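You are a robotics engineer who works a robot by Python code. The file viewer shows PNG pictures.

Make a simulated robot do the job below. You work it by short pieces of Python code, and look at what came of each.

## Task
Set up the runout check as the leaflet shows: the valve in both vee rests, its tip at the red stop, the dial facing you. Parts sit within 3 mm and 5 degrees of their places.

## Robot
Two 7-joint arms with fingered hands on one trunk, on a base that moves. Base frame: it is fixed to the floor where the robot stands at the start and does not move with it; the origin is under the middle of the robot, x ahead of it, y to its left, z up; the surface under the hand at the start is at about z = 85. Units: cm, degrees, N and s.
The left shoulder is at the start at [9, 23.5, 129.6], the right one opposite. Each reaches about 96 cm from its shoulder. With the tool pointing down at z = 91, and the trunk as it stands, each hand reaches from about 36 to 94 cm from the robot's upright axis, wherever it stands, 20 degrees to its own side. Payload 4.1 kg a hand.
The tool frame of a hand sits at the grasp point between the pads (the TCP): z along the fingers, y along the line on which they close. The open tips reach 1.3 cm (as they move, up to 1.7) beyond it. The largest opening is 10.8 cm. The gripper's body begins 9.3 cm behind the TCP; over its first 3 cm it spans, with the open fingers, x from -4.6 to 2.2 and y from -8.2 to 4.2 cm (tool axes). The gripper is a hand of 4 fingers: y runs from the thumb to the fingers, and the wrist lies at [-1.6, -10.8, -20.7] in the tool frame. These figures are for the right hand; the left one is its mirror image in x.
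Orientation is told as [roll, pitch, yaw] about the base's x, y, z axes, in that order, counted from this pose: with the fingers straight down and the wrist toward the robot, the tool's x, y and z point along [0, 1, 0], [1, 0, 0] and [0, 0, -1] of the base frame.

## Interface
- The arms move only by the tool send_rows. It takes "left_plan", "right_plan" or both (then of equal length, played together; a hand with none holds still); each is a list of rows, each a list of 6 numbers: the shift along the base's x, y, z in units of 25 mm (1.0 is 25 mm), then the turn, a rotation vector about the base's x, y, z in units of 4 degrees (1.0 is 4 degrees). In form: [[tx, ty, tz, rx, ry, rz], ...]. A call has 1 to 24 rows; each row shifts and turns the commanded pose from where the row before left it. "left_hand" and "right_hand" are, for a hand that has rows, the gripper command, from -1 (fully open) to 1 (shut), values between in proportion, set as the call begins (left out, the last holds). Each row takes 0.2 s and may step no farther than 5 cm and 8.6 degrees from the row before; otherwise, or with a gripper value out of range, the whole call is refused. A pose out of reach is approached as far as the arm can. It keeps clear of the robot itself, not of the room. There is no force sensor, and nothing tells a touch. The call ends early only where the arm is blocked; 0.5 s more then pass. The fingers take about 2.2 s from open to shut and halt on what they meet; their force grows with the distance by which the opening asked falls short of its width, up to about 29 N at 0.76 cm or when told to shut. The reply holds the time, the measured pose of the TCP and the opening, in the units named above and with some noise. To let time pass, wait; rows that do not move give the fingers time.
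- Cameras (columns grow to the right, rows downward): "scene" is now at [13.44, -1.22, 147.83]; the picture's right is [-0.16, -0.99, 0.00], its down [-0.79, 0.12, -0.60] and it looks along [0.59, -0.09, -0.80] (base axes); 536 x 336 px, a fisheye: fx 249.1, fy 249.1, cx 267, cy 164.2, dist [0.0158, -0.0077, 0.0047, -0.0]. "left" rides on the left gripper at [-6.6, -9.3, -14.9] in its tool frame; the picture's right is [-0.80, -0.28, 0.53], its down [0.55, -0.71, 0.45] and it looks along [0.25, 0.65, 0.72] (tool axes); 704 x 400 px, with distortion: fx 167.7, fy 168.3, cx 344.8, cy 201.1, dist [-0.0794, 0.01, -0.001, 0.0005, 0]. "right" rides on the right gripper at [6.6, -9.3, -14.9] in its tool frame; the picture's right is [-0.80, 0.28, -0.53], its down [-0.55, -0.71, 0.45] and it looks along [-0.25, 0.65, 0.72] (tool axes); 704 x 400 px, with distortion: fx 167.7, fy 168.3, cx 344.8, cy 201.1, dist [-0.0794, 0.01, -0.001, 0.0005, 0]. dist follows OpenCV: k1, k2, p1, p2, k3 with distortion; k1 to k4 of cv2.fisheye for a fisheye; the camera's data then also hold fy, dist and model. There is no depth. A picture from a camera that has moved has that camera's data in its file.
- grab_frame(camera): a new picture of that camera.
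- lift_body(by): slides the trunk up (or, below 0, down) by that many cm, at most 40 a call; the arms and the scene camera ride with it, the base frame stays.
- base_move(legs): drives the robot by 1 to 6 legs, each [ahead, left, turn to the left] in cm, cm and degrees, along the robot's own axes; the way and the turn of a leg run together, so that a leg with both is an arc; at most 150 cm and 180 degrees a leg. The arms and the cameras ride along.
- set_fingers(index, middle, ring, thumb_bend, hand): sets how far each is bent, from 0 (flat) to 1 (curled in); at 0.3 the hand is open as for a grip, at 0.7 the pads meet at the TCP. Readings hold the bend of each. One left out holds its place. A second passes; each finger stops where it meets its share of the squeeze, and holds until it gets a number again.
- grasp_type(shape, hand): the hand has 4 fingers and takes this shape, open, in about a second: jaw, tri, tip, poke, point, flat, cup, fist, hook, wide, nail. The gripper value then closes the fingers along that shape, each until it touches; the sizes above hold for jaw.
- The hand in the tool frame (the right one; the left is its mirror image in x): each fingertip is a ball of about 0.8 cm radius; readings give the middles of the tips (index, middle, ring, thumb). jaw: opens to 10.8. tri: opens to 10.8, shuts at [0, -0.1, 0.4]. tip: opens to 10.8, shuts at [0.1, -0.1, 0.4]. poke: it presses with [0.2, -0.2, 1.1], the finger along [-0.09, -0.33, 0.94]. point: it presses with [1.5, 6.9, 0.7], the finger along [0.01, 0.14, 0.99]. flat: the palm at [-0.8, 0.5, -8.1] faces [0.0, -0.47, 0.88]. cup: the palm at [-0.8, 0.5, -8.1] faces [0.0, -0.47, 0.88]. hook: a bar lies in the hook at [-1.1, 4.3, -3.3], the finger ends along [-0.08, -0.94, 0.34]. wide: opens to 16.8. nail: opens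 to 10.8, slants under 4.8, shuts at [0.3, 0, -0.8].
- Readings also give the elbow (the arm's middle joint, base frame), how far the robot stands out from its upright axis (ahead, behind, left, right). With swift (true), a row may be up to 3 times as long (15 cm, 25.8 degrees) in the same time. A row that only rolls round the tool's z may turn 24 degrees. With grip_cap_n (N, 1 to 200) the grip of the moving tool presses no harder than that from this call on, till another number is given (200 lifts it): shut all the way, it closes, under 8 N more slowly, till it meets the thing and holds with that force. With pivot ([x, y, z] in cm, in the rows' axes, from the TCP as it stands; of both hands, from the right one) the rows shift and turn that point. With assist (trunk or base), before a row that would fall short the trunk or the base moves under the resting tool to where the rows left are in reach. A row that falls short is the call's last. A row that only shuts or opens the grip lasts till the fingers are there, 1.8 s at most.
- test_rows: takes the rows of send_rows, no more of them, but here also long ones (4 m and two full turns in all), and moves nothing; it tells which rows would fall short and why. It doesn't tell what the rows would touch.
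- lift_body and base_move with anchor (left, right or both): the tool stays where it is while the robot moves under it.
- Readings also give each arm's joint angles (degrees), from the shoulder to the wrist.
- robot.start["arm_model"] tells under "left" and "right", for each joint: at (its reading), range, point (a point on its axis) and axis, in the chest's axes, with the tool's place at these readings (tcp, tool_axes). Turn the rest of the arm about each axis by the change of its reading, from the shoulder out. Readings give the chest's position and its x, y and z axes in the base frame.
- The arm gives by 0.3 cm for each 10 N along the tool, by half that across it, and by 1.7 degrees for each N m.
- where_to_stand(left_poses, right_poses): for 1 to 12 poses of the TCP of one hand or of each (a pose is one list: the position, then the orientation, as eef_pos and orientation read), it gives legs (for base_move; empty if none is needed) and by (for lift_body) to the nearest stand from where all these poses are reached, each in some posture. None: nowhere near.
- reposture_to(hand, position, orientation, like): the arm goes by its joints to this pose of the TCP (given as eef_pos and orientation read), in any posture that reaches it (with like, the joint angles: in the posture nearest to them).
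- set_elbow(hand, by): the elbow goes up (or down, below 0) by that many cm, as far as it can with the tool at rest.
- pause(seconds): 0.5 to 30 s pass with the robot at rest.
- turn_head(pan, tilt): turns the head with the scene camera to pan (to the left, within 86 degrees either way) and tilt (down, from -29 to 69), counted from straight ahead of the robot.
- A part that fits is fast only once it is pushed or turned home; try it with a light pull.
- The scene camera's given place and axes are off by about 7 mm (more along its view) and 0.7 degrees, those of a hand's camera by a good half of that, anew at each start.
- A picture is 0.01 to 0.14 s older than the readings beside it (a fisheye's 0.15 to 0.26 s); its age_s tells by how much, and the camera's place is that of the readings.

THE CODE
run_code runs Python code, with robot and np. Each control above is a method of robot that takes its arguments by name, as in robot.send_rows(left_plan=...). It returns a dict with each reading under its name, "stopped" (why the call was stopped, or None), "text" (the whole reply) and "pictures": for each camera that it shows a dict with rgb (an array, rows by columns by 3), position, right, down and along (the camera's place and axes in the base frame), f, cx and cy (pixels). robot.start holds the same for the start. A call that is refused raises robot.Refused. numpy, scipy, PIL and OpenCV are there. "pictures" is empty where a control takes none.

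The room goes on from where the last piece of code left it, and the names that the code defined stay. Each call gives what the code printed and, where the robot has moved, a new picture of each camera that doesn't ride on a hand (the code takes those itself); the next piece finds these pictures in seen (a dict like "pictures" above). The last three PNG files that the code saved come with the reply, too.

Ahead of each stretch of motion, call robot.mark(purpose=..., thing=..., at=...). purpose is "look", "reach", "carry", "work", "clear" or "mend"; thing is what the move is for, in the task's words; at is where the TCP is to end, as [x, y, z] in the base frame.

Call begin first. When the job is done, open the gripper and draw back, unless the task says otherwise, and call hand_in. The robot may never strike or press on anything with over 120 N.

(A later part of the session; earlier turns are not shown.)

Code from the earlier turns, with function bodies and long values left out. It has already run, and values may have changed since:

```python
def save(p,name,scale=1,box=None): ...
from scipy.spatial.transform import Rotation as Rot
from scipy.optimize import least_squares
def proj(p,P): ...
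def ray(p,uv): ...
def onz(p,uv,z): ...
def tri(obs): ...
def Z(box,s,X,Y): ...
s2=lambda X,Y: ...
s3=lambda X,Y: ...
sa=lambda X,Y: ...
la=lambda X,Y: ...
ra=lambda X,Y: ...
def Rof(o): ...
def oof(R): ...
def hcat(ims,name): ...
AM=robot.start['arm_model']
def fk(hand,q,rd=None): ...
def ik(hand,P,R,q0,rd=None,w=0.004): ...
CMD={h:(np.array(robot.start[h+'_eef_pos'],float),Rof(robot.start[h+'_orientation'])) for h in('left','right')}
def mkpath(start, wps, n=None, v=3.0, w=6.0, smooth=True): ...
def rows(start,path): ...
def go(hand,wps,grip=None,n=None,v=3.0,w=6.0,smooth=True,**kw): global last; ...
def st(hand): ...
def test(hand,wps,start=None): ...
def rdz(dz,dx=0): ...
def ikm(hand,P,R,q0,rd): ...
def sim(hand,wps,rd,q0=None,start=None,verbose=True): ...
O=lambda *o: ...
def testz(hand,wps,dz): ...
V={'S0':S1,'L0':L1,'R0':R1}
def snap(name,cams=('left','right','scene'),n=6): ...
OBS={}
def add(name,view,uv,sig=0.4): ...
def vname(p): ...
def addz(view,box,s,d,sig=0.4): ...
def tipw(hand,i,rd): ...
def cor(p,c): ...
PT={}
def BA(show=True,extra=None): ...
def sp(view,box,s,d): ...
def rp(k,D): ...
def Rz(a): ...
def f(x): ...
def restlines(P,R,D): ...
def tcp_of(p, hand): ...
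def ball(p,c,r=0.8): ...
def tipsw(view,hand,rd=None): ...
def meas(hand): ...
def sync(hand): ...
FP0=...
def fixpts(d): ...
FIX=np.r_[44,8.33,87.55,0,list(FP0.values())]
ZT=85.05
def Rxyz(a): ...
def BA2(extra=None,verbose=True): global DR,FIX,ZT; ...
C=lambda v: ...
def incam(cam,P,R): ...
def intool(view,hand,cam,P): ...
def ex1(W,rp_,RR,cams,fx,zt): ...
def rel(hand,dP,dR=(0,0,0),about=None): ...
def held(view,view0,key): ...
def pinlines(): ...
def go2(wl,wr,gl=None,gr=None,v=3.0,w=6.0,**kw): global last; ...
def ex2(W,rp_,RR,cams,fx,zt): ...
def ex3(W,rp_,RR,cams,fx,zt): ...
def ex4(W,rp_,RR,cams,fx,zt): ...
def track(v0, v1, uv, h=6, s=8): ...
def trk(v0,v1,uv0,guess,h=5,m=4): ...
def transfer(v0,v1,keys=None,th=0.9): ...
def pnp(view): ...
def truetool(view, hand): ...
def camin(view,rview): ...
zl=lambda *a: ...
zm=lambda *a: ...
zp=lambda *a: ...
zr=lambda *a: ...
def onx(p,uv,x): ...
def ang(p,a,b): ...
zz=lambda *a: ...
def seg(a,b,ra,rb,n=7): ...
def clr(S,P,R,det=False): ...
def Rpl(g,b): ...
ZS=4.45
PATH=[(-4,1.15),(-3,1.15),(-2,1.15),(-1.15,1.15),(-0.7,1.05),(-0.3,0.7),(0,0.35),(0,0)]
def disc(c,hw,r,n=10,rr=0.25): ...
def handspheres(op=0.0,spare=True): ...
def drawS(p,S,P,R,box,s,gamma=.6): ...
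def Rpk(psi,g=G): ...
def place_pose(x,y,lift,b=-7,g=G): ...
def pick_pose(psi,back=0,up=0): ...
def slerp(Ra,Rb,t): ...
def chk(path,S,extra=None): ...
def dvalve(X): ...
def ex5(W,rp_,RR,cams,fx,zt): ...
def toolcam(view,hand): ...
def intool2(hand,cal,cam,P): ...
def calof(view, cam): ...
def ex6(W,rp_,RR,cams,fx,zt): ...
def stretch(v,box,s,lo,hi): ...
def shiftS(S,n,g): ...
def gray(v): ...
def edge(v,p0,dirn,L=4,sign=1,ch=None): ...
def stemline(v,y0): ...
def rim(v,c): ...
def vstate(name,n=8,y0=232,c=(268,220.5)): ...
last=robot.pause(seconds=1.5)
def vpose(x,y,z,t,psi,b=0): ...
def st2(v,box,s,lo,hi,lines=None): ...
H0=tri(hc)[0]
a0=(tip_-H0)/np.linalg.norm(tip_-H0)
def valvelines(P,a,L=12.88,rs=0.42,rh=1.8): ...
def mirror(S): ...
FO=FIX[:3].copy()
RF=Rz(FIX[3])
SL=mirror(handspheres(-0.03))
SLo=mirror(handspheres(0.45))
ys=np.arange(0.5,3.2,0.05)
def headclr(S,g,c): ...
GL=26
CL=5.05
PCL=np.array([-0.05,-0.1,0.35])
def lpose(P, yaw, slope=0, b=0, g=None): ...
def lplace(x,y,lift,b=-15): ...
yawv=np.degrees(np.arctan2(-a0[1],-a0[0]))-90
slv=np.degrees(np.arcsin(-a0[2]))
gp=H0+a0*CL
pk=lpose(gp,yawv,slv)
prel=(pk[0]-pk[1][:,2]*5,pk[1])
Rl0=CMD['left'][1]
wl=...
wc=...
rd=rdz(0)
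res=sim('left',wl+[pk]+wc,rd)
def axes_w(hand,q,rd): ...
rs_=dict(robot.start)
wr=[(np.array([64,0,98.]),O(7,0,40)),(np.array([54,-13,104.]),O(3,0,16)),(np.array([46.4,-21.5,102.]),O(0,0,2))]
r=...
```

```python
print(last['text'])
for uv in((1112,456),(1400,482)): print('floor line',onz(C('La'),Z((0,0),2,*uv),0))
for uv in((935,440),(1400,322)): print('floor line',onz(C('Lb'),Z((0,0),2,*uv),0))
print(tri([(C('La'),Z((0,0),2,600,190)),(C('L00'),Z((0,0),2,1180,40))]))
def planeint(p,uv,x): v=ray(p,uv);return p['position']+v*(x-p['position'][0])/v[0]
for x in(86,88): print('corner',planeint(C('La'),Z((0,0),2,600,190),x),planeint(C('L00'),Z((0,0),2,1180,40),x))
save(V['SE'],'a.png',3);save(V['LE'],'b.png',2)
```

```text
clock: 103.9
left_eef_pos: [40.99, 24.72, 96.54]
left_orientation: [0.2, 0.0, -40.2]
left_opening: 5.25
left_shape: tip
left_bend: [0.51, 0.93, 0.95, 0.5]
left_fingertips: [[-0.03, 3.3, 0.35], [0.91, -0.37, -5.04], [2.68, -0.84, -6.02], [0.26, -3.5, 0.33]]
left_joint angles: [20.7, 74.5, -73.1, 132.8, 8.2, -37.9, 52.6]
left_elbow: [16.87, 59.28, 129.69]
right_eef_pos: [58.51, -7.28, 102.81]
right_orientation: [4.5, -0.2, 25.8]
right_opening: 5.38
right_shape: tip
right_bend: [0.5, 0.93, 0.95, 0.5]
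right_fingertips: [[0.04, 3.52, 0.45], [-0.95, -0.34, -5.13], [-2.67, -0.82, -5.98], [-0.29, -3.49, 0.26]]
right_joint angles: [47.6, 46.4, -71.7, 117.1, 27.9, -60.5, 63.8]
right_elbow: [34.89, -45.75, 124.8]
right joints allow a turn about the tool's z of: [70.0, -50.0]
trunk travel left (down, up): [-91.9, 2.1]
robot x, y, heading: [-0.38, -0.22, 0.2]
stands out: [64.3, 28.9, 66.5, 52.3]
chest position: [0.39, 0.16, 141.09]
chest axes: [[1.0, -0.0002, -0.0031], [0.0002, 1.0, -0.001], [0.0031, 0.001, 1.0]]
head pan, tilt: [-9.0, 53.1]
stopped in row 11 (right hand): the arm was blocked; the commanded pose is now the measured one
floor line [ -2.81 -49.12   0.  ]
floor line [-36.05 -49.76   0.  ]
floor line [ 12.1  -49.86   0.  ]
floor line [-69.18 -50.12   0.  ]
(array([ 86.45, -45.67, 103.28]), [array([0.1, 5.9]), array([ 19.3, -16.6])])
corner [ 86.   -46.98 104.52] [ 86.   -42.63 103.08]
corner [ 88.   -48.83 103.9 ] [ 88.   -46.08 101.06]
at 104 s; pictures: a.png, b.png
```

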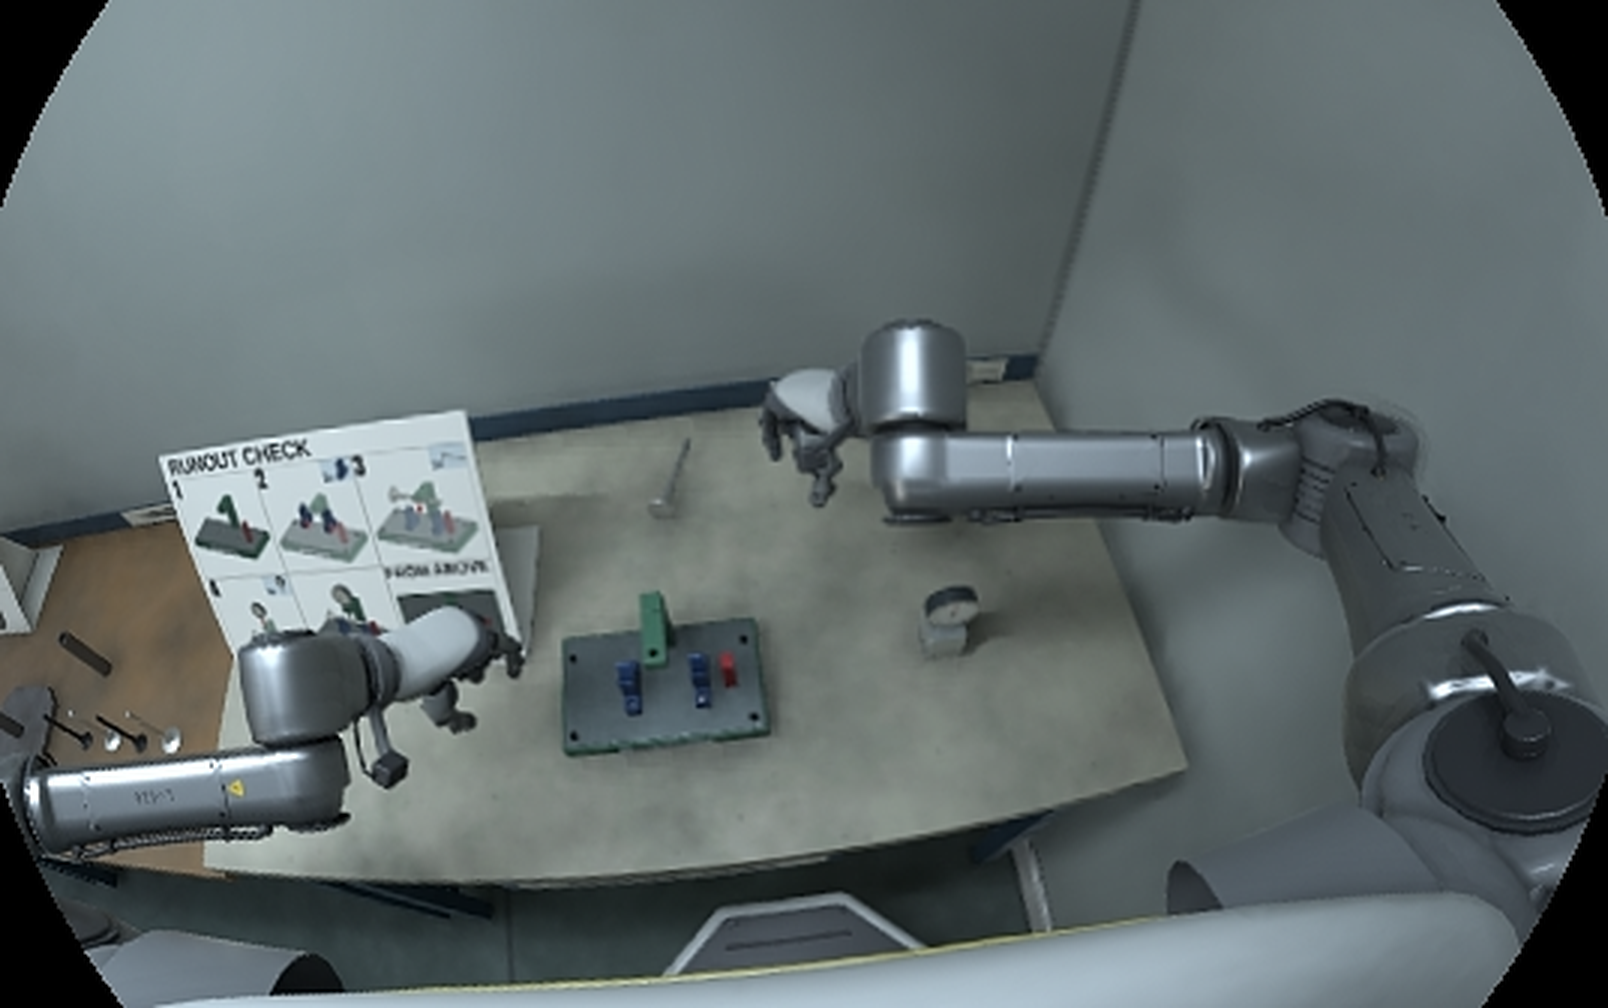

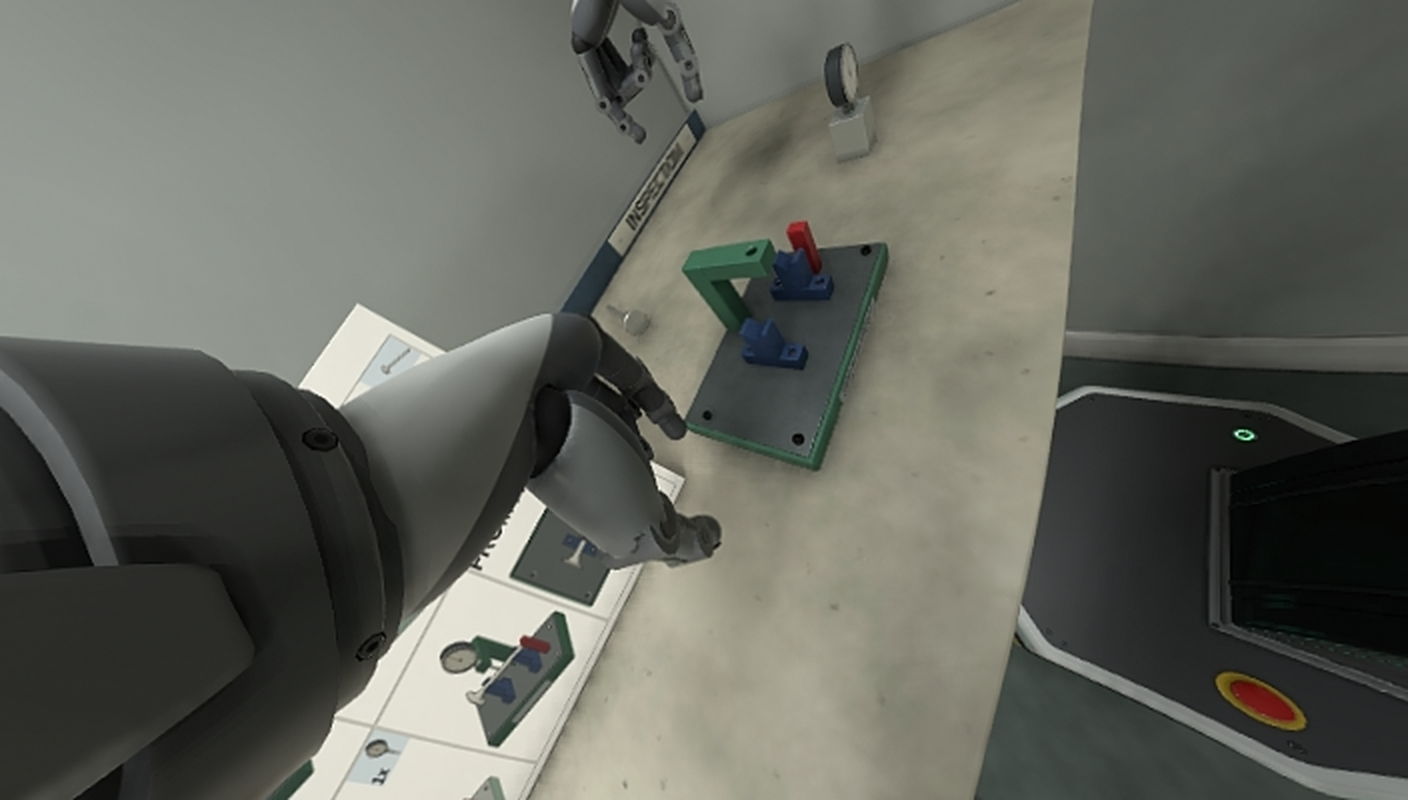

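```python
robot.mark(purpose='mend',thing='right elbow, off the wall',at=[58.5,-7.3,102.8])
last=robot.set_elbow(hand='right',by=-14);sync('right');st('right');print(last['stands out'],last['stopped'])
def ike(hand,P,R,q0,rd,ey):
    rg=np.array(AM[hand]['range'])
    def f(q):
        p,r,pts=fk(hand,q,rd);return np.r_[p-P,30*Rot.from_matrix(r@R.T).as_rotvec(),0.3*(pts[3][1]-ey)]
    s=least_squares(f,np.clip(q0,rg[:,0]+1,rg[:,1]-1),bounds=(rg[:,0],rg[:,1]));q=s.x;m=np.minimum(q-rg[:,0],rg[:,1]-q)
    return q,np.linalg.norm(s.fun[:6]),m
q0=np.array(last['right_joint angles'])
for P,R in(([46.4,-22,102],O(0,0,2)),([46.4,-22,94],O(0,0,2)),([46.4,-22,102],O(0,-15,2)),([44,8.2,107],O(0,0,0)),([58,-22,104],O(0,0,10))):
    for ey in(-42,-36,-30,-24):
        q,e,m=ike('right',np.array(P,float),R,q0,rd,ey);print(P,np.round(oof(R)),np.round(q),'err %.1f m %.0f j%d'%(e,m.min(),m.argmin()+1),np.round(fk('right',q,rd)[2][3]))
```

```text
right t 105.2 pos [58.47, -7.24, 102.8] [4.7, -0.2, 25.9] cmd [ 58.72  -7.57 102.67] [ 4.66 -0.17 26.  ] open 5.38 tips [[0.04, 3.52, 0.45], [-0.95, -0.34, -5.13], [-2.67, -0.82, -5.98], [-0.29, -3.49, 0.26]] q [26.5, 26.1, -40.3, 115.4, 24.0, -79.0, 33.4] elb [27.07, -37.53, 110.97] chest [0.34, 0.3, 141.17] [-0.38, -0.22, 0.2]
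[64.3, 28.9, 66.6, 45.1] None
[46.4, -22, 102] [0. 0. 2.] [  2.  31. -32. 137.   4. -91.  42.] err 0.0 m 7 j4 [ 12. -42. 107.]
[46.4, -22, 102] [0. 0. 2.] [ -1.  20. -25. 136.   0. -93.  30.] err 0.0 m 8 j4 [ 10. -36. 104.]
[46.4, -22, 102] [0. 0. 2.] [ -2.  11. -20. 136.  -3. -95.  20.] err 0.0 m 8 j4 [  9. -30. 103.]
[46.4, -22, 102] [0. 0. 2.] [ -3.   1. -14. 135.  -6. -95.   9.] err 0.0 m 9 j4 [  9. -24. 102.]
[46.4, -22, 94] [0. 0. 2.] [ -3.  31. -36. 126.  -2. -77.  44.] err 0.0 m 18 j4 [  8. -42. 107.]
[46.4, -22, 94] [0. 0. 2.] [ -7.  21. -28. 126.  -3. -78.  31.] err 0.0 m 18 j4 [  6. -36. 104.]
[46.4, -22, 94] [0. 0. 2.] [ -9.  11. -21. 125.  -5. -79.  20.] err 0.0 m 19 j4 [  5. -30. 103.]
[46.4, -22, 94] [0. 0. 2.] [-10.   1. -15. 125.  -7. -79.   9.] err 0.0 m 19 j4 [  4. -24. 103.]
[46.4, -22, 102] [  0. -15.   2.] [ -8.  31. -34. 136. -14. -72.  44.] err 0.0 m 8 j4 [  5. -42. 107.]
[46.4, -22, 102] [  0. -15.   2.] [-11.  21. -28. 136. -13. -71.  31.] err 0.0 m 8 j4 [  3. -36. 105.]
[46.4, -22, 102] [  0. -15.   2.] [-13.  11. -23. 137. -12. -72.  20.] err 0.0 m 7 j4 [  2. -30. 103.]
[46.4, -22, 102] [  0. -15.   2.] [-14.   2. -17. 137. -11. -72.   9.] err 0.0 m 7 j4 [  1. -24. 103.]
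[44, 8.2, 107] [0. 0. 0.] [  59.   20.  -87.  129.   23. -109.  111.] err 1.7 m 6 j6 [ 43. -28. 123.]
[44, 8.2, 107] [0. 0. 0.] [  60.   19.  -87.  128.   23. -110.  112.] err 1.1 m 5 j6 [ 43. -27. 123.]
[44, 8.2, 107] [0. 0. 0.] [  60.   17.  -87.  127.   23. -111.  112.] err 0.4 m 4 j6 [ 43. -26. 123.]
[44, 8.2, 107] [0. 0. 0.] [  32.    4.  -68.  120.   -6. -115.   74.] err 1.2 m 0 j6 [ 29. -22. 109.]
[58, -22, 104] [ 0.  0. 10.] [ 17.  32. -27. 122.  19. -86.  34.] err 0.0 m 22 j4 [ 22. -42. 110.]
[58, -22, 104] [ 0.  0. 10.] [ 15.  21. -19. 121.  14. -91.  22.] err 0.0 m 23 j4 [ 21. -36. 107.]
[58, -22, 104] [ 0.  0. 10.] [ 14.  11. -12. 120.   9. -94.  12.] err 0.0 m 21 j6 [ 20. -30. 105.]
[58, -22, 104] [ 0.  0. 10.] [ 15.   1.  -5. 119.   3. -96.   1.] err 0.0 m 19 j6 [ 21. -24. 105.]
at 105 s; pictures: scene
```

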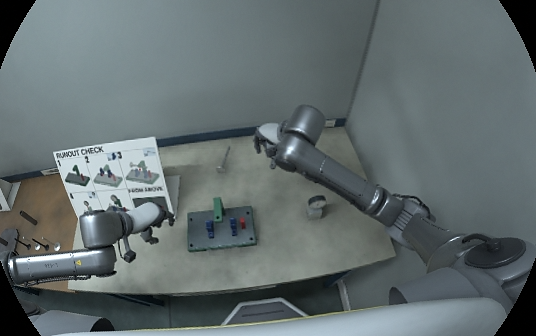

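```python
def jac(hand,q,rd):
    P,R,pts=fk(hand,q,rd);ax=axes_w(hand,q,rd)
    return P,R,np.array([np.r_[np.cross(a,P-p),30*a] for a,p in zip(ax,pts)]).T*np.pi/180
def follow(hand,q,path,rd):
    q=np.array(q,float);out=[];rg=np.array(AM[hand]['range'])
    for P,R in path:
        for it in range(8):
            p,r,J=jac(hand,q,rd);e=np.r_[P-p,30*Rot.from_matrix(R@r.T).as_rotvec()];e*=min(1,1.0/(np.linalg.norm(e)+1e-9))
            q=np.clip(q+np.linalg.pinv(J,1e-3)@e,rg[:,0],rg[:,1])
        out.append((q.copy(),fk(hand,q,rd)[2][3]))
    return out
rd=rdz(0)
q=[56.2,26.4,-80.0,80.3,50.9,-34.9,33.2];s0=fk('right',q,rd)[:2]
o=follow('right',q,mkpath(s0,[wr[0],(np.array([58.5,-7.3,102.8]),O(4.5,0,25.8))]),rd);print(np.round(o[-1][0]),o[-1][1],'actual 48 46 -72 117 28 -60 64')
q=[41.8,2.7,-54.9,59.4,0.4,-66.1,71.9];s0=fk('right',q,rd)[:2]
o=follow('right',q,mkpath(s0,[([70.5,2.9,92.5],O(0,0,-7.5)),([65,3,96.5],O(0,0,-6)),([52,3.6,98.3],O(0,0,-1)),([44.4,4.2,98],O(0,0,0.4))]),rd);print(np.round(o[-1][0]),o[-1][1],'actual 21 10 -68 116 -13 -102 71')
q=last['right_joint angles'];s0=fk('right',q,rd)[:2]
wr=[(np.array([52,-15,103.]),O(2,0,13)),(np.array([46.4,-21.5,101.]),O(0,0,2))]
for qq,e in follow('right',q,mkpath(s0,wr),rd): print(np.round(qq),np.round(e,1))
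```

```text
[ 47.  46. -71. 117.  29. -61.  63.] [ 35.38 -45.62 124.52] actual 48 46 -72 117 28 -60 64
[  21.    9.  -67.  115.  -13. -102.   69.] [ 22.46 -26.4  105.52] actual 21 10 -68 116 -13 -102 71
[ 25.  27. -40. 118.  22. -81.  35.] [ 26.4 -38.  110.4]
[ 22.  28. -39. 121.  20. -83.  37.] [ 24.8 -39.  110. ]
[ 19.  29. -39. 125.  17. -85.  39.] [ 22.9 -40.  109.5]
[ 16.  31. -38. 129.  14. -87.  42.] [ 20.7 -41.1 109.2]
[ 12.  32. -38. 132.  11. -89.  44.] [ 18.4 -42.1 108.9]
[  9.  33. -37. 134.   8. -89.  45.] [ 15.9 -43.  108.7]
[  6.  34. -37. 135.   5. -89.  47.] [ 13.7 -43.6 108.6]
[  3.  35. -36. 136.   4. -88.  47.] [ 12.1 -44.  108.6]
at 105 s; pictures: none, as the robot has not moved
```

```python
last=robot.set_elbow(hand='right',by=-4.5);st('right');print(last['stands out'])
q=last['right_joint angles'];o=follow('right',q,mkpath(fk('right',q,rd)[:2],wr),rd);print('elbow min y',min(e[1] for _,e in o),np.round(o[-1][0]))
r=test('right',wr)
if 'every row' in r['text'] and min(e[1] for _,e in o)>-40:
    robot.mark(purpose='clear',thing='valve, for the left hand',at=[46.4,-21.5,101])
    go('right',wr,v=2.2);print(last['stands out'])
    snap('F',n=8);save(V['RF'],'a.png',2)
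def armS(hand,q):
    pts=fk(hand,q,rd)[2];ax=axes_w(hand,q,rd);o=ax[5]*(7 if hand=='left' else -7)
    return np.vstack([seg(pts[4]+o*.6,pts[5]+o,5,5,12),seg(pts[3],pts[4],6,5,4),seg(pts[5]-o*.5,pts[5]+o,4.8,4.8,5)])
def dleaf(X):
    # leaflet slab: y 24..65, from (49.7,85.3) up to (64,112)
    a=np.array([49.7,85.3]);b=np.array([64.5,112.5]);t=np.clip((X[:,[0,2]]-a)@(b-a)/((b-a)@(b-a)),0,1);d=np.linalg.norm(X[:,[0,2]]-a-np.outer(t,b-a),axis=1)
    return np.hypot(d,np.maximum(0,np.maximum(24-X[:,1],X[:,1]-65)))
def clrW(S):
    X=(S[:,:3]-FO)@RF;d=clr(np.c_[X,S[:,3]],np.zeros(3),np.eye(3));return round(float(d),1),round(float((dleaf(S[:,:3])-S[:,3]).min()),1)
q=last['left_joint angles'];path=mkpath(fk('left',q,rd)[:2],wl+[pk]+wc,v=3.5,w=8)
for (P,R),(qq,e) in list(zip(path,follow('left',q,path,rd)))[::2]:
    Sh=SL.copy();Sh[:,:3]=Sh[:,:3]@R.T+P+R@PCL
    print(np.round(P),np.round(qq),np.round(e),'arm',clrW(armS('left',qq)),'hand',clrW(Sh))
r=test('left',wl+[pk]+wc)
```

```text
right t 106.2 pos [58.51, -7.34, 102.75] [4.7, -0.2, 25.9] cmd [ 58.72  -7.57 102.67] [ 4.66 -0.17 26.  ] open 5.38 tips [[0.04, 3.52, 0.45], [-0.95, -0.34, -5.13], [-2.67, -0.82, -5.98], [-0.29, -3.49, 0.26]] q [20.1, 10.2, -26.3, 113.6, 16.4, -87.1, 15.4] elb [23.56, -28.11, 106.65] chest [0.35, 0.35, 141.21] [-0.38, -0.22, 0.2]
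[64.3, 28.9, 66.6, 35.2]
elbow min y -32.570532248469334 [ -2.  15. -23. 134.  -2. -92.  25.]
every row is in reach
right fingertips at the last pose, as now bent (base frame): [[49.7, -21.1, 100.7], [45.9, -22.1, 106.2], [45.5, -24.0, 107.1], [42.8, -21.7, 100.8]]
right t 108.9 pos [46.18, -21.22, 101.14] [0.0, 0.1, 2.0] cmd [ 46.4 -21.5 101. ] [0. 0. 2.] open 5.38 tips [[0.04, 3.52, 0.45], [-0.95, -0.34, -5.13], [-2.67, -0.82, -5.98], [-0.29, -3.49, 0.26]] q [-2.1, 16.8, -24.7, 134.5, -2.1, -91.8, 27.2] elb [8.09, -33.99, 104.13] chest [0.31, 0.13, 141.15] [-0.38, -0.22, 0.2]
[51.9, 28.9, 66.5, 40.9]
[42. 24. 98.] [ 21.  74. -72. 135.   8. -41.  56.] [ 17.  59. 129.] arm (24.7, 23.2) hand (9.6, 10.5)
[ 43.  22. 101.] [ 22.  72. -69. 139.   8. -51.  63.] [ 18.  59. 128.] arm (27.2, 24.6) hand (11.3, 11.0)
[ 45.  20. 102.] [ 22.  67. -66. 139.   7. -60.  71.] [ 20.  57. 126.] arm (25.8, 24.7) hand (11.1, 10.4)
[ 47.  18. 103.] [ 23.  59. -64. 137.   5. -71.  78.] [ 22.  54. 122.] arm (23.1, 23.9) hand (9.8, 9.1)
[ 50.  16. 103.] [ 25.  51. -63. 134.   3. -81.  86.] [ 24.  51. 118.] arm (20.2, 22.4) hand (8.4, 7.6)
[ 54.  15. 103.] [ 28.  42. -61. 127.   1. -90.  94.] [ 26.  46. 115.] arm (17.5, 20.9) hand (7.3, 6.5)
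[ 58.  13. 103.] [ 30.  33. -59. 119.  -1. -98. 102.] [ 29.  41. 113.] arm (15.1, 19.7) hand (8.4, 6.4)
[ 62.  11. 101.] [  33.   24.  -57.  107.   -3. -102.  111.] [ 31.  35. 112.] arm (11.6, 18.5) hand (9.8, 7.7)
[66.  9. 98.] [  36.   15.  -54.   90.   -5. -103.  122.] [ 32.  29. 112.] arm (8.1, 16.6) hand (11.6, 9.7)
[70.  8. 94.] [ 39.   8. -54.  72.  -5. -97. 131.] [ 34.  24. 112.] arm (5.5, 15.5) hand (7.7, 12.1)
[72.  7. 87.] [ 43.   2. -57.  48.  -3. -82. 138.] [ 35.  19. 114.] arm (2.5, 15.5) hand (0.7, 15.3)
[70.  7. 92.] [ 38.  10. -56.  71.  -5. -89. 130.] [ 33.  25. 112.] arm (4.2, 14.9) hand (5.6, 12.1)
[64.  9. 96.] [ 31.  20. -56.  96.  -6. -92. 121.] [ 29.  33. 110.] arm (6.8, 15.7) hand (8.5, 7.9)
[59. 10. 97.] [ 25.  30. -58. 111.  -5. -87. 114.] [ 26.  39. 111.] arm (9.7, 16.7) hand (5.2, 7.2)
[54. 11. 98.] [ 21.  39. -61. 121.  -4. -77. 108.] [ 23.  45. 112.] arm (12.9, 18.8) hand (2.3, 7.4)
[49. 11. 99.] [ 18.  46. -63. 129.  -2. -69. 103.] [ 20.  49. 114.] arm (16.7, 21.3) hand (1.5, 9.5)
[42. 11. 99.] [ 16.  51. -66. 135.   2. -67. 100.] [ 18.  51. 116.] arm (20.7, 24.2) hand (1.5, 13.2)
[40. 10. 97.] [ 16.  52. -68. 135.   7. -64.  97.] [ 18.  52. 116.] arm (20.3, 23.4) hand (0.9, 14.2)
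[40. 10. 94.] [ 17.  51. -69. 130.  12. -61.  96.] [ 19.  51. 116.] arm (17.6, 20.5) hand (0.7, 12.9)
[44. 10. 94.] [ 22.  50. -68. 126.  18. -59.  94.] [ 22.  50. 117.] arm (16.0, 16.8) hand (0.5, 10.0)
every row is in reach
left fingertips at the last pose, as now bent (base frame): [[47.2, 10.2, 91.2], [44.8, 13.3, 96.6], [44.4, 15.4, 96.7], [40.7, 10.4, 92.9]]
at 109 s; pictures: scene, a.png
```

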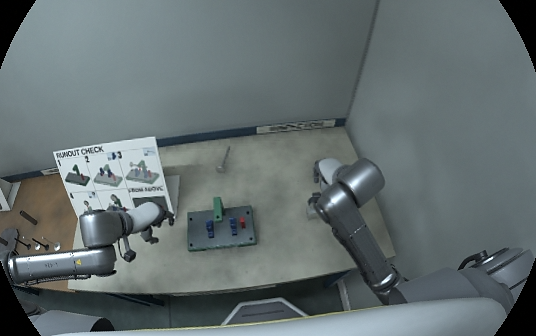

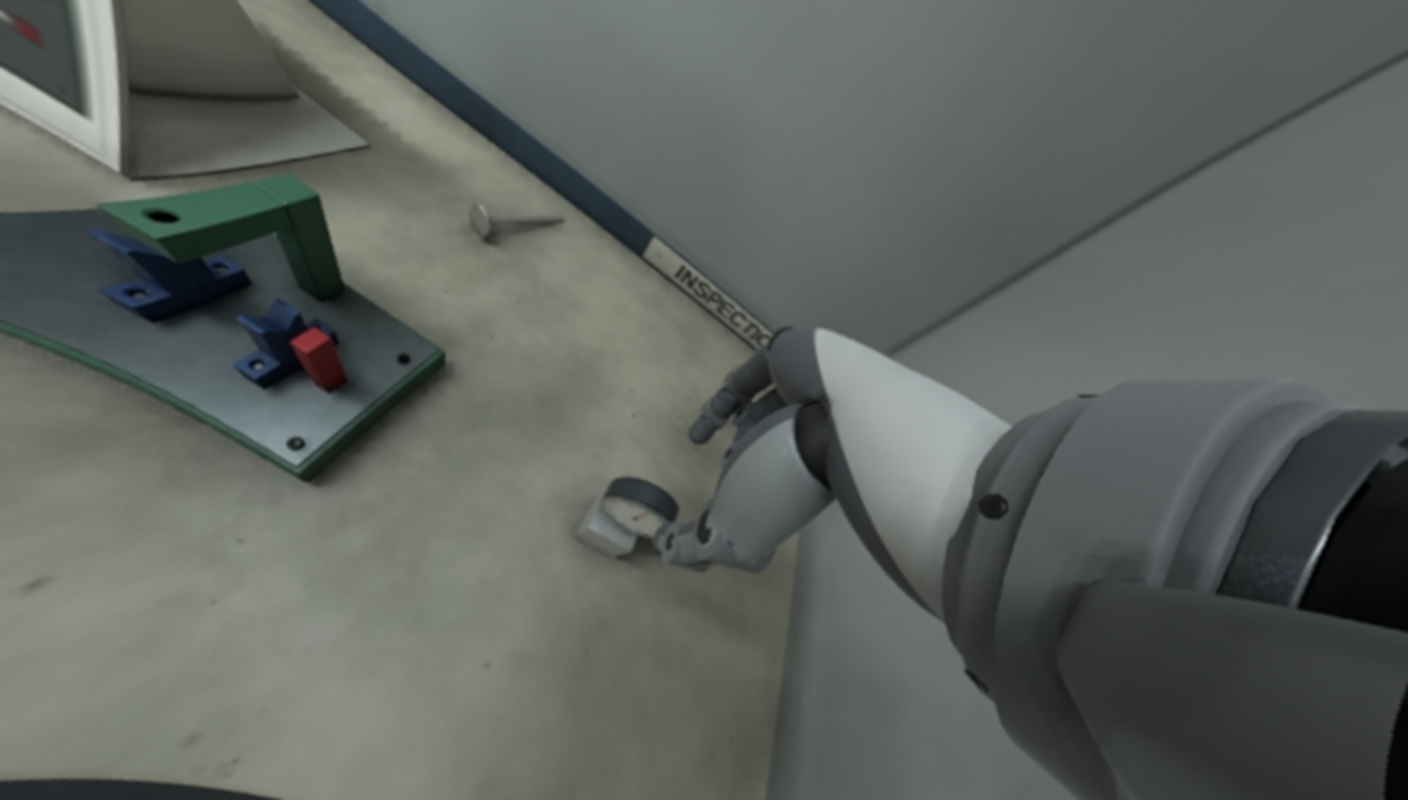

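```python
robot.mark(purpose='mend',thing='valve (pick it up again)',at=[float(x) for x in pk[0]])
go('left',wl,grip=0.45,v=2.8,w=6.5)
snap('G',n=10)
save(V['LG'],'a.png',2);st2('LG',(290,190,420,300),11,40,190).save('b.png');st2('RF',(228,92,290,128),22,40,190).save('c.png')
```

```text
left t 114.1 pos [70.97, 6.99, 91.48] [-20.0, 0.1, 72.3] cmd [70.85  7.2  91.47] [-20.08   0.    72.56] open 3.13 tips [[0.01, 2.15, 0.38], [0.96, -0.32, -5.1], [2.68, -0.84, -6.02], [0.15, -2.31, 0.3]] q [40.7, 5.2, -53.6, 62.6, -4.4, -91.7, 134.3] elb [33.79, 21.37, 112.93] chest [0.36, -0.11, 141.18] [-0.38, -0.22, 0.2]
at 114 s; pictures: scene, a.png, b.png, c.png
```

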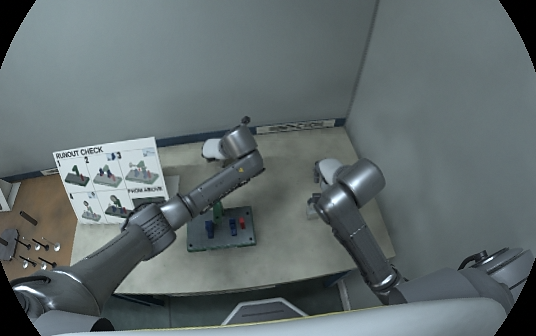

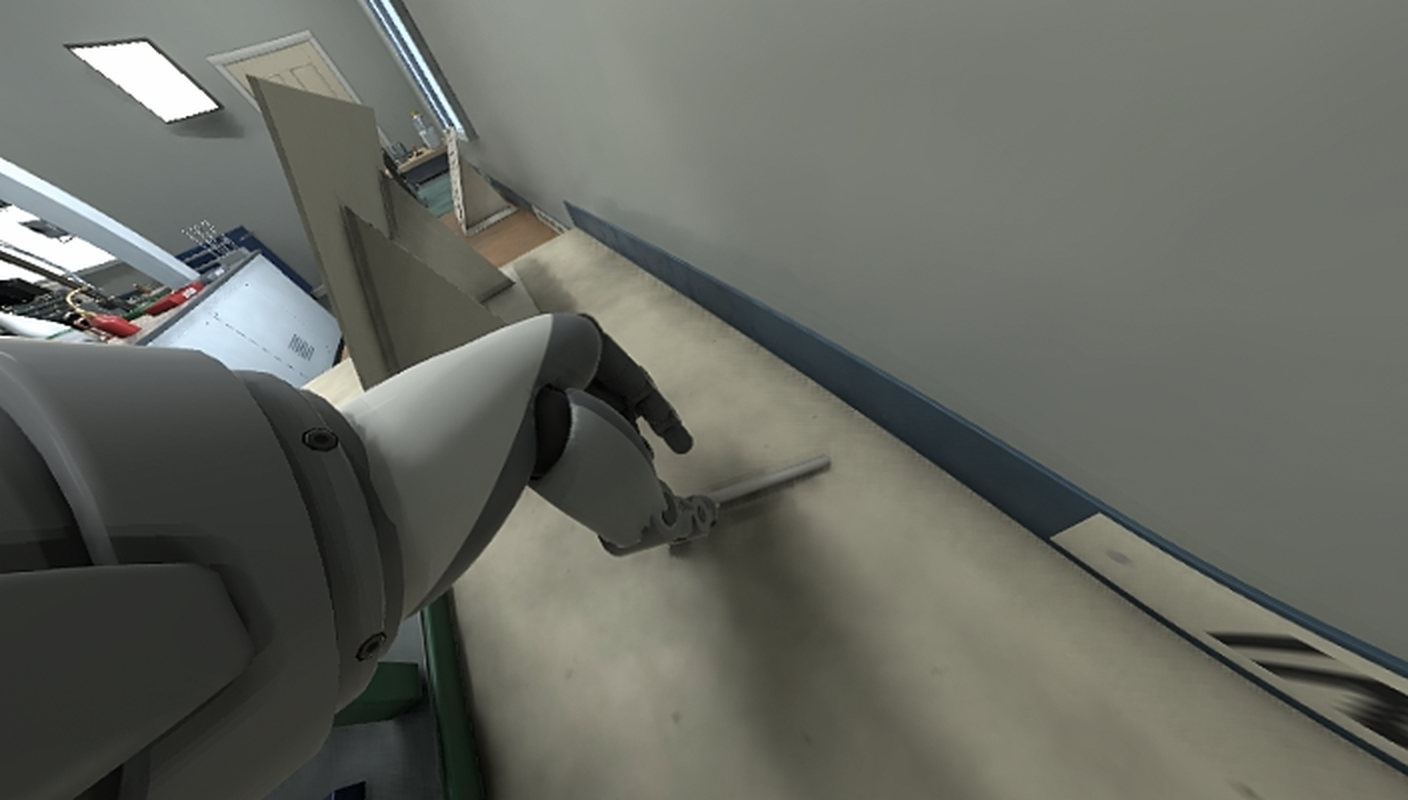

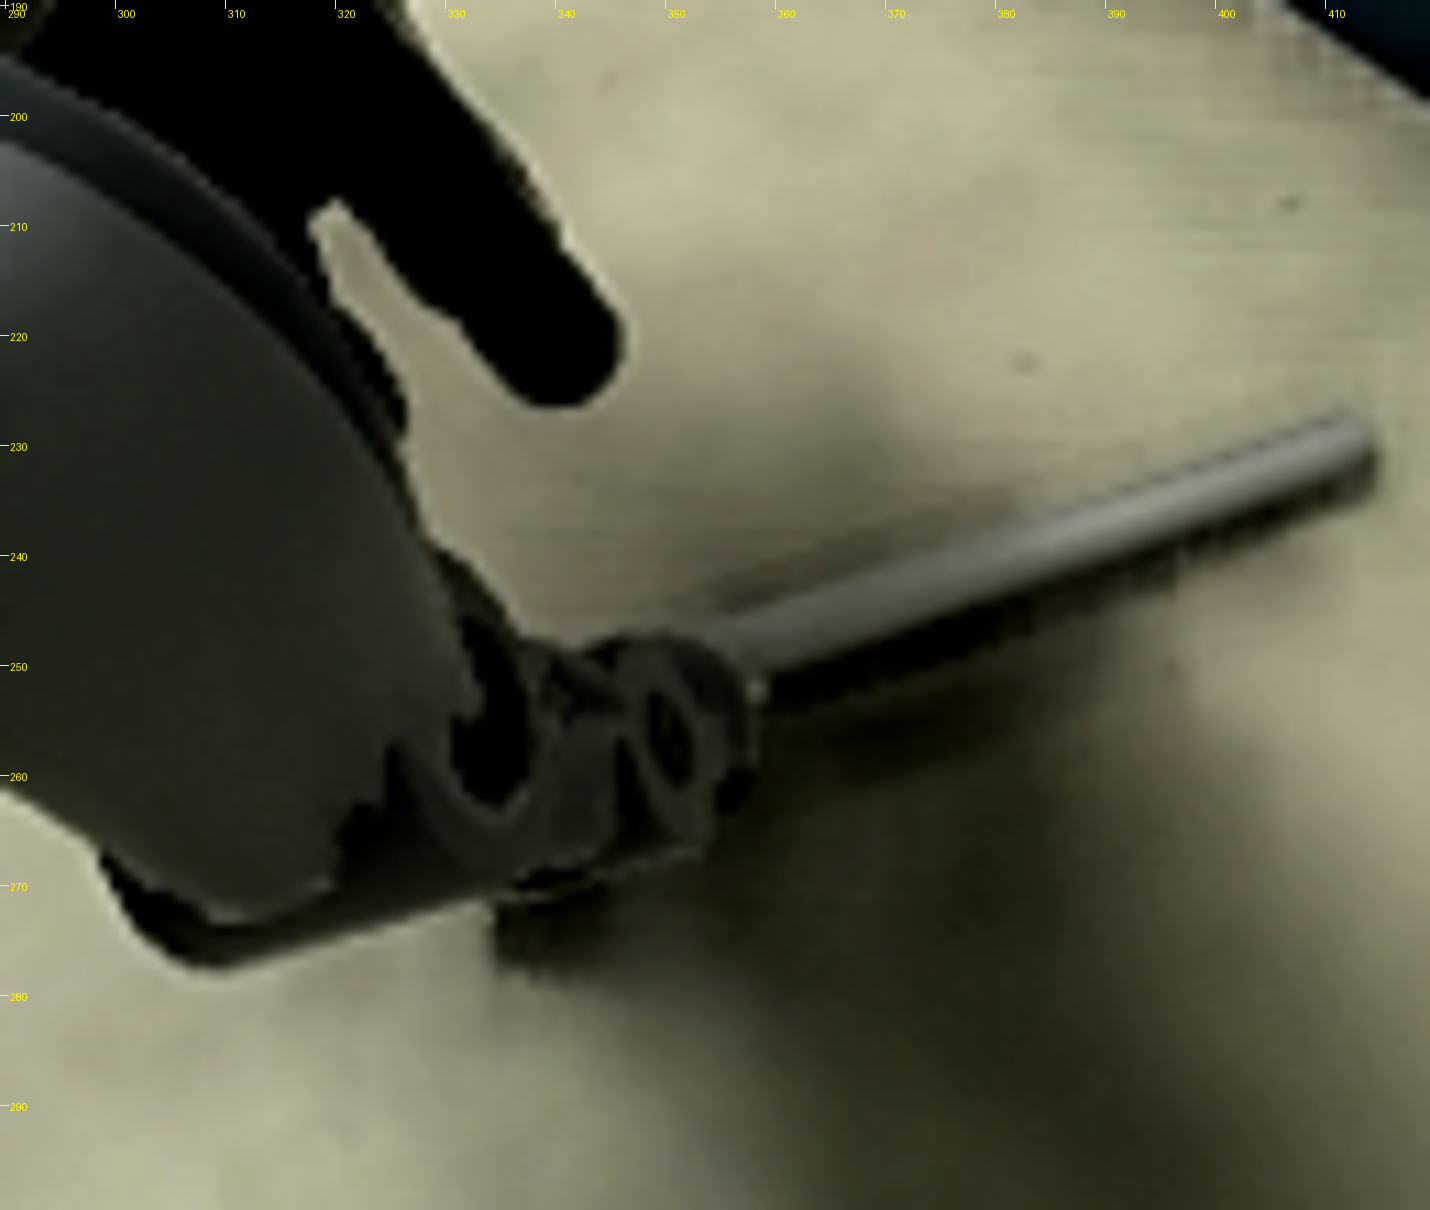

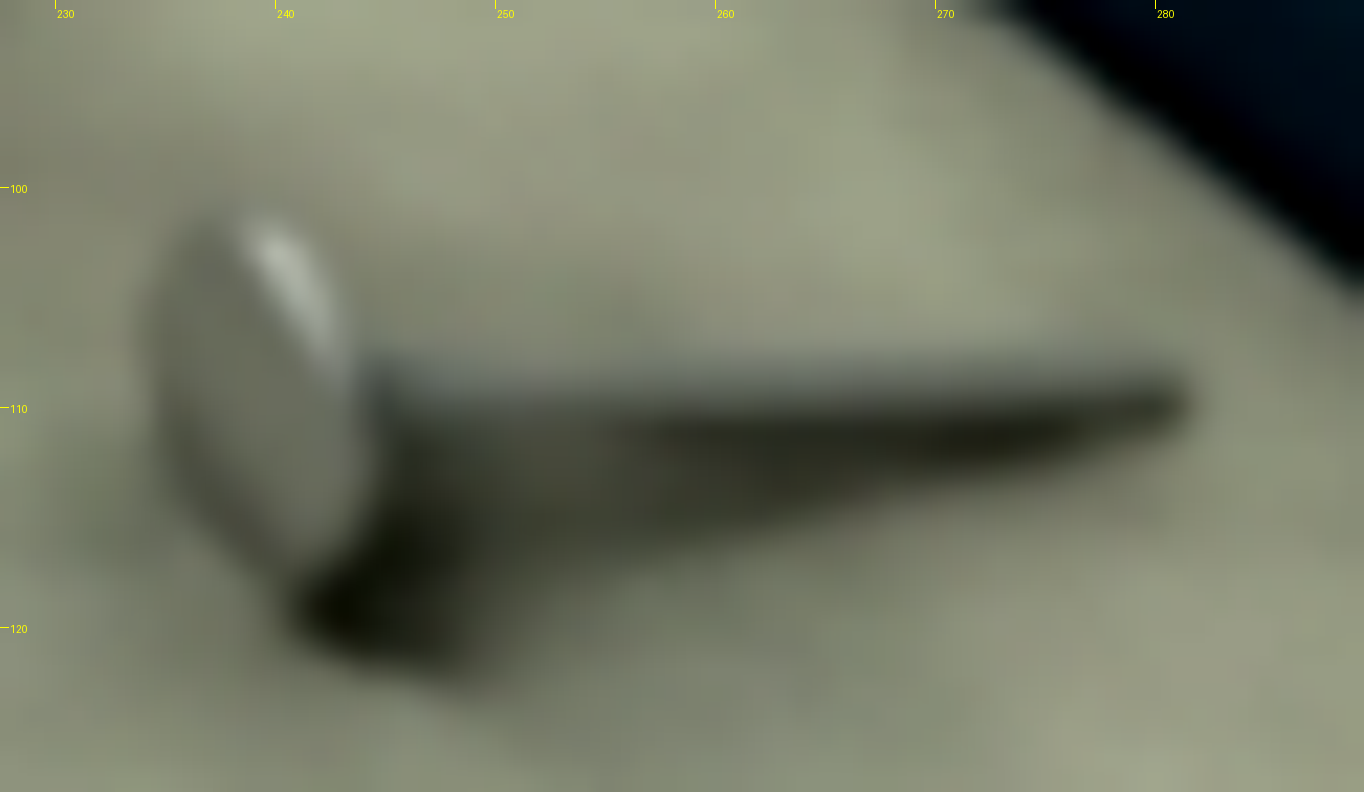

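```python
addz('RF',(0,0),2,dict(screwFR=(404,358),screwNR=(296,443),hole=(162,216)),1.0)
def cen(v,uv,r=4,dark=True):
    g=gray(v);u0,v0=int(round(uv[0])),int(round(uv[1]));p=g[v0-r-1:v0+r+2,u0-r-1:u0+r+2];bg=np.median(np.r_[p[0],p[-1],p[:,0],p[:,-1]])
    from scipy.ndimage import binary_fill_holes,zoom as zm_
    P=zm_(p,8,order=3,grid_mode=True,mode='nearest');m=binary_fill_holes(P<(bg+P.min())/2);yy,xx=np.nonzero(m)
    return np.array([u0-r-1+(xx.mean()+.5)/8-.5,v0-r-1+(yy.mean()+.5)/8-.5])
for k,r_ in(('screwFR',4),('screwNR',5),('hole',10)):
    uv=cen('RF',proj(C('RF'),PT[k])[0],r_) if k!='hole' else OBS[k]['RF'][0];add(k,'RF',uv,.35 if k!='hole' else 1);print(k,uv-proj(C('RF'),PT[k])[0])
pnp('RF')
SLOPE=np.degrees(np.arcsin((1.8-.42)/12.65))
def lying(x): 
    a=Rz(x[2])@np.array([np.cos(np.radians(SLOPE)),0,-np.sin(np.radians(SLOPE))]);return np.array([x[0],x[1],ZT+1.81]),a
def dline(p,A,B,uv):
    a,b=proj(p,[A,B]);d=(b-a)/np.linalg.norm(b-a);return np.cross(d,np.array(uv)-a)
zg=lambda *a:np.array(Z((290,190),11,*a));zf=lambda *a:np.array(Z((228,92),22,*a))
def f(x):
    H,a=lying(x);T=H+a*12.88;p=C('LG')
    return np.r_[(proj(p,T)[0]-zg(1372,452))/.4,dline(p,H+a*4,H+a*7,zg(800,632))/.4,dline(p,H+a*7,H+a*10,zg(1100,535))/.4,(proj(C('RF'),H)[0]-zf(255,398))/.6,(proj(C('RF'),T)[0]-zf(1185,385))/.6,(proj(C('RD'),H)[0]-Z((310,200),16,258,375))/.8,(proj(C('LD'),H)[0]-Z((290,125),16,457,578))/.6]
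s_=least_squares(f,[67.8,8.05,-17.4]);print(s_.x,s_.fun);H0,a0=lying(s_.x);ln=valvelines(H0,a0)
st2('LG',(290,190,420,300),11,40,190,ln).save('b.png')
yawv=s_.x[2]+90;gp=H0+a0*CL;pk=lpose(gp,yawv,SLOPE);Pt,Rt=truetool('LG','left');print(gp,pk[0],oof(pk[1]),Pt,oof(Rt),'move',pk[0]-Pt)
```

```text
screwFR [1.41 0.25]
screwNR [2.1  0.36]
hole [2.72 0.33]
RF 3 [-0.06 -0.01 -0.01 -0.04 -0.23  0.08] rms 0.5488983824453016
[ 67.54   8.26 -18.52] [ 1.27 -1.82 -1.34 -0.77 -0.9  -0.3  -0.77 -0.28 -2.71 -0.79 -0.52  0.7 ]
[72.3   6.66 86.45] [72.18  6.81 86.77] [-19.74   0.    71.48] [70.93  7.02 91.4 ] [-19.82   0.28  72.43] move [ 1.25 -0.21 -4.63]
at 114 s; pictures: b.png
```

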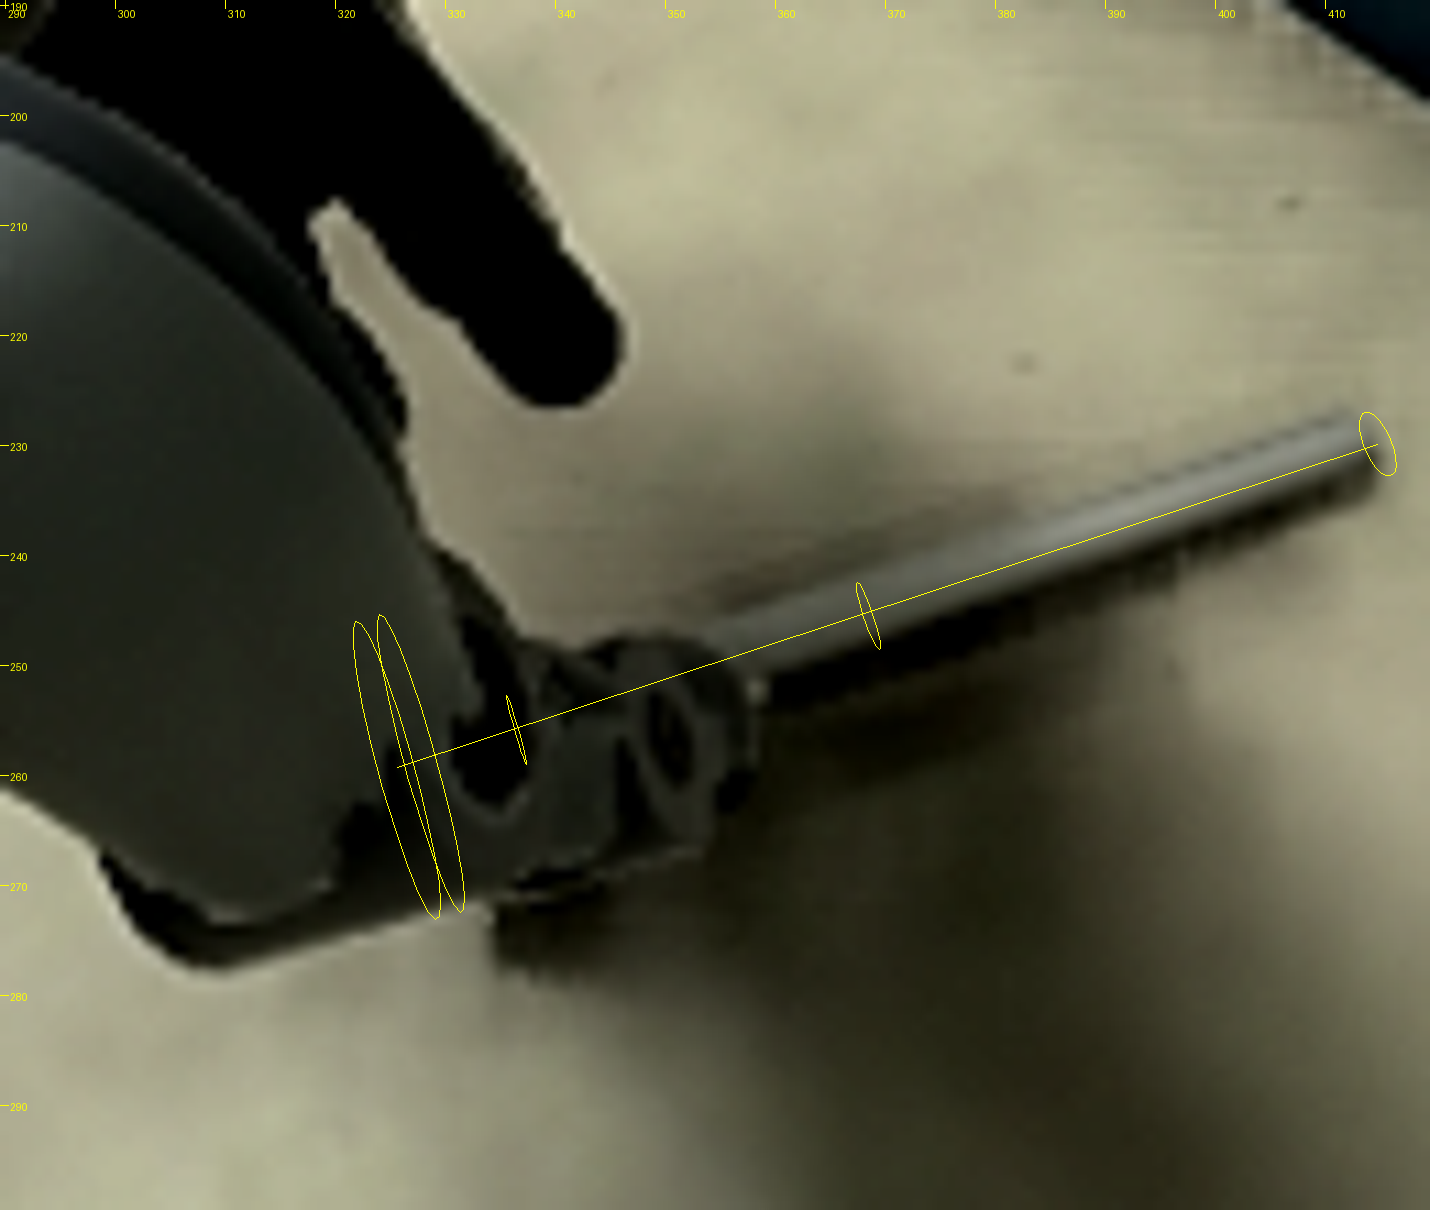

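```python
def f(x):
    H,a=lying(x);T=H+a*12.88;p=C('LG')
    return np.r_[(proj(p,T)[0]-zg(1362,455))/.3,dline(p,H+a*4,H+a*7,zg(800,634))/.3,(x[2]+18.3)/.6]
s_=least_squares(f,[67.8,8.05,-17.4]);print(s_.x,s_.fun);H0,a0=lying(s_.x)
yawv=s_.x[2]+90;gp=H0+a0*CL;pk=lpose(gp,yawv,SLOPE);mv=pk[0]-Pt;dR=np.degrees(Rot.from_matrix(pk[1]@Rt.T).as_rotvec());print(mv,dR)
go('left',[rel('left',mv*[.7,.9,.55],dR),rel('left',mv,dR)],v=1.2)
snap('H',n=10)
def vt_(view,P,hand='left'): Pt,Rt=truetool(view,hand);return Rt.T@(P-Pt)
print(vt_('LH',gp)-PCL)
p=C('LH');T_=tipsw('LH','left');Pt,Rt=truetool('LH','left')
st2('LH',(315,195,425,275),13,20,170,valvelines(H0,a0)+[ball(p,Pt+Rt@PCL,.1)]).save('b.png');st2('LH',(315,195,425,275),13,20,170).save('a.png');save(V['RH'],'c.png',2)
```

```text
[ 67.34   8.41 -19.02] [-0.22 -0.64 -0.66 -1.2 ]
[ 1.03 -0.09 -4.63] [ 0.29 -0.01 -1.45]
left t 116.1 pos [71.74, 7.14, 86.87] [-19.7, -0.4, 70.7] cmd [71.88  7.11 86.84] [-20.    -0.28  71.1 ] open 3.13 tips [[0.01, 2.15, 0.38], [0.96, -0.32, -5.1], [2.68, -0.84, -6.02], [0.15, -2.31, 0.3]] q [41.3, 2.7, -55.8, 51.5, -4.7, -82.6, 136.0] elb [33.93, 20.24, 113.02] chest [0.35, -0.11, 141.18] [-0.38, -0.22, 0.2]
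[-0.18 -0.05  0.2 ]
at 116 s; pictures: scene, b.png, a.png, c.png
```

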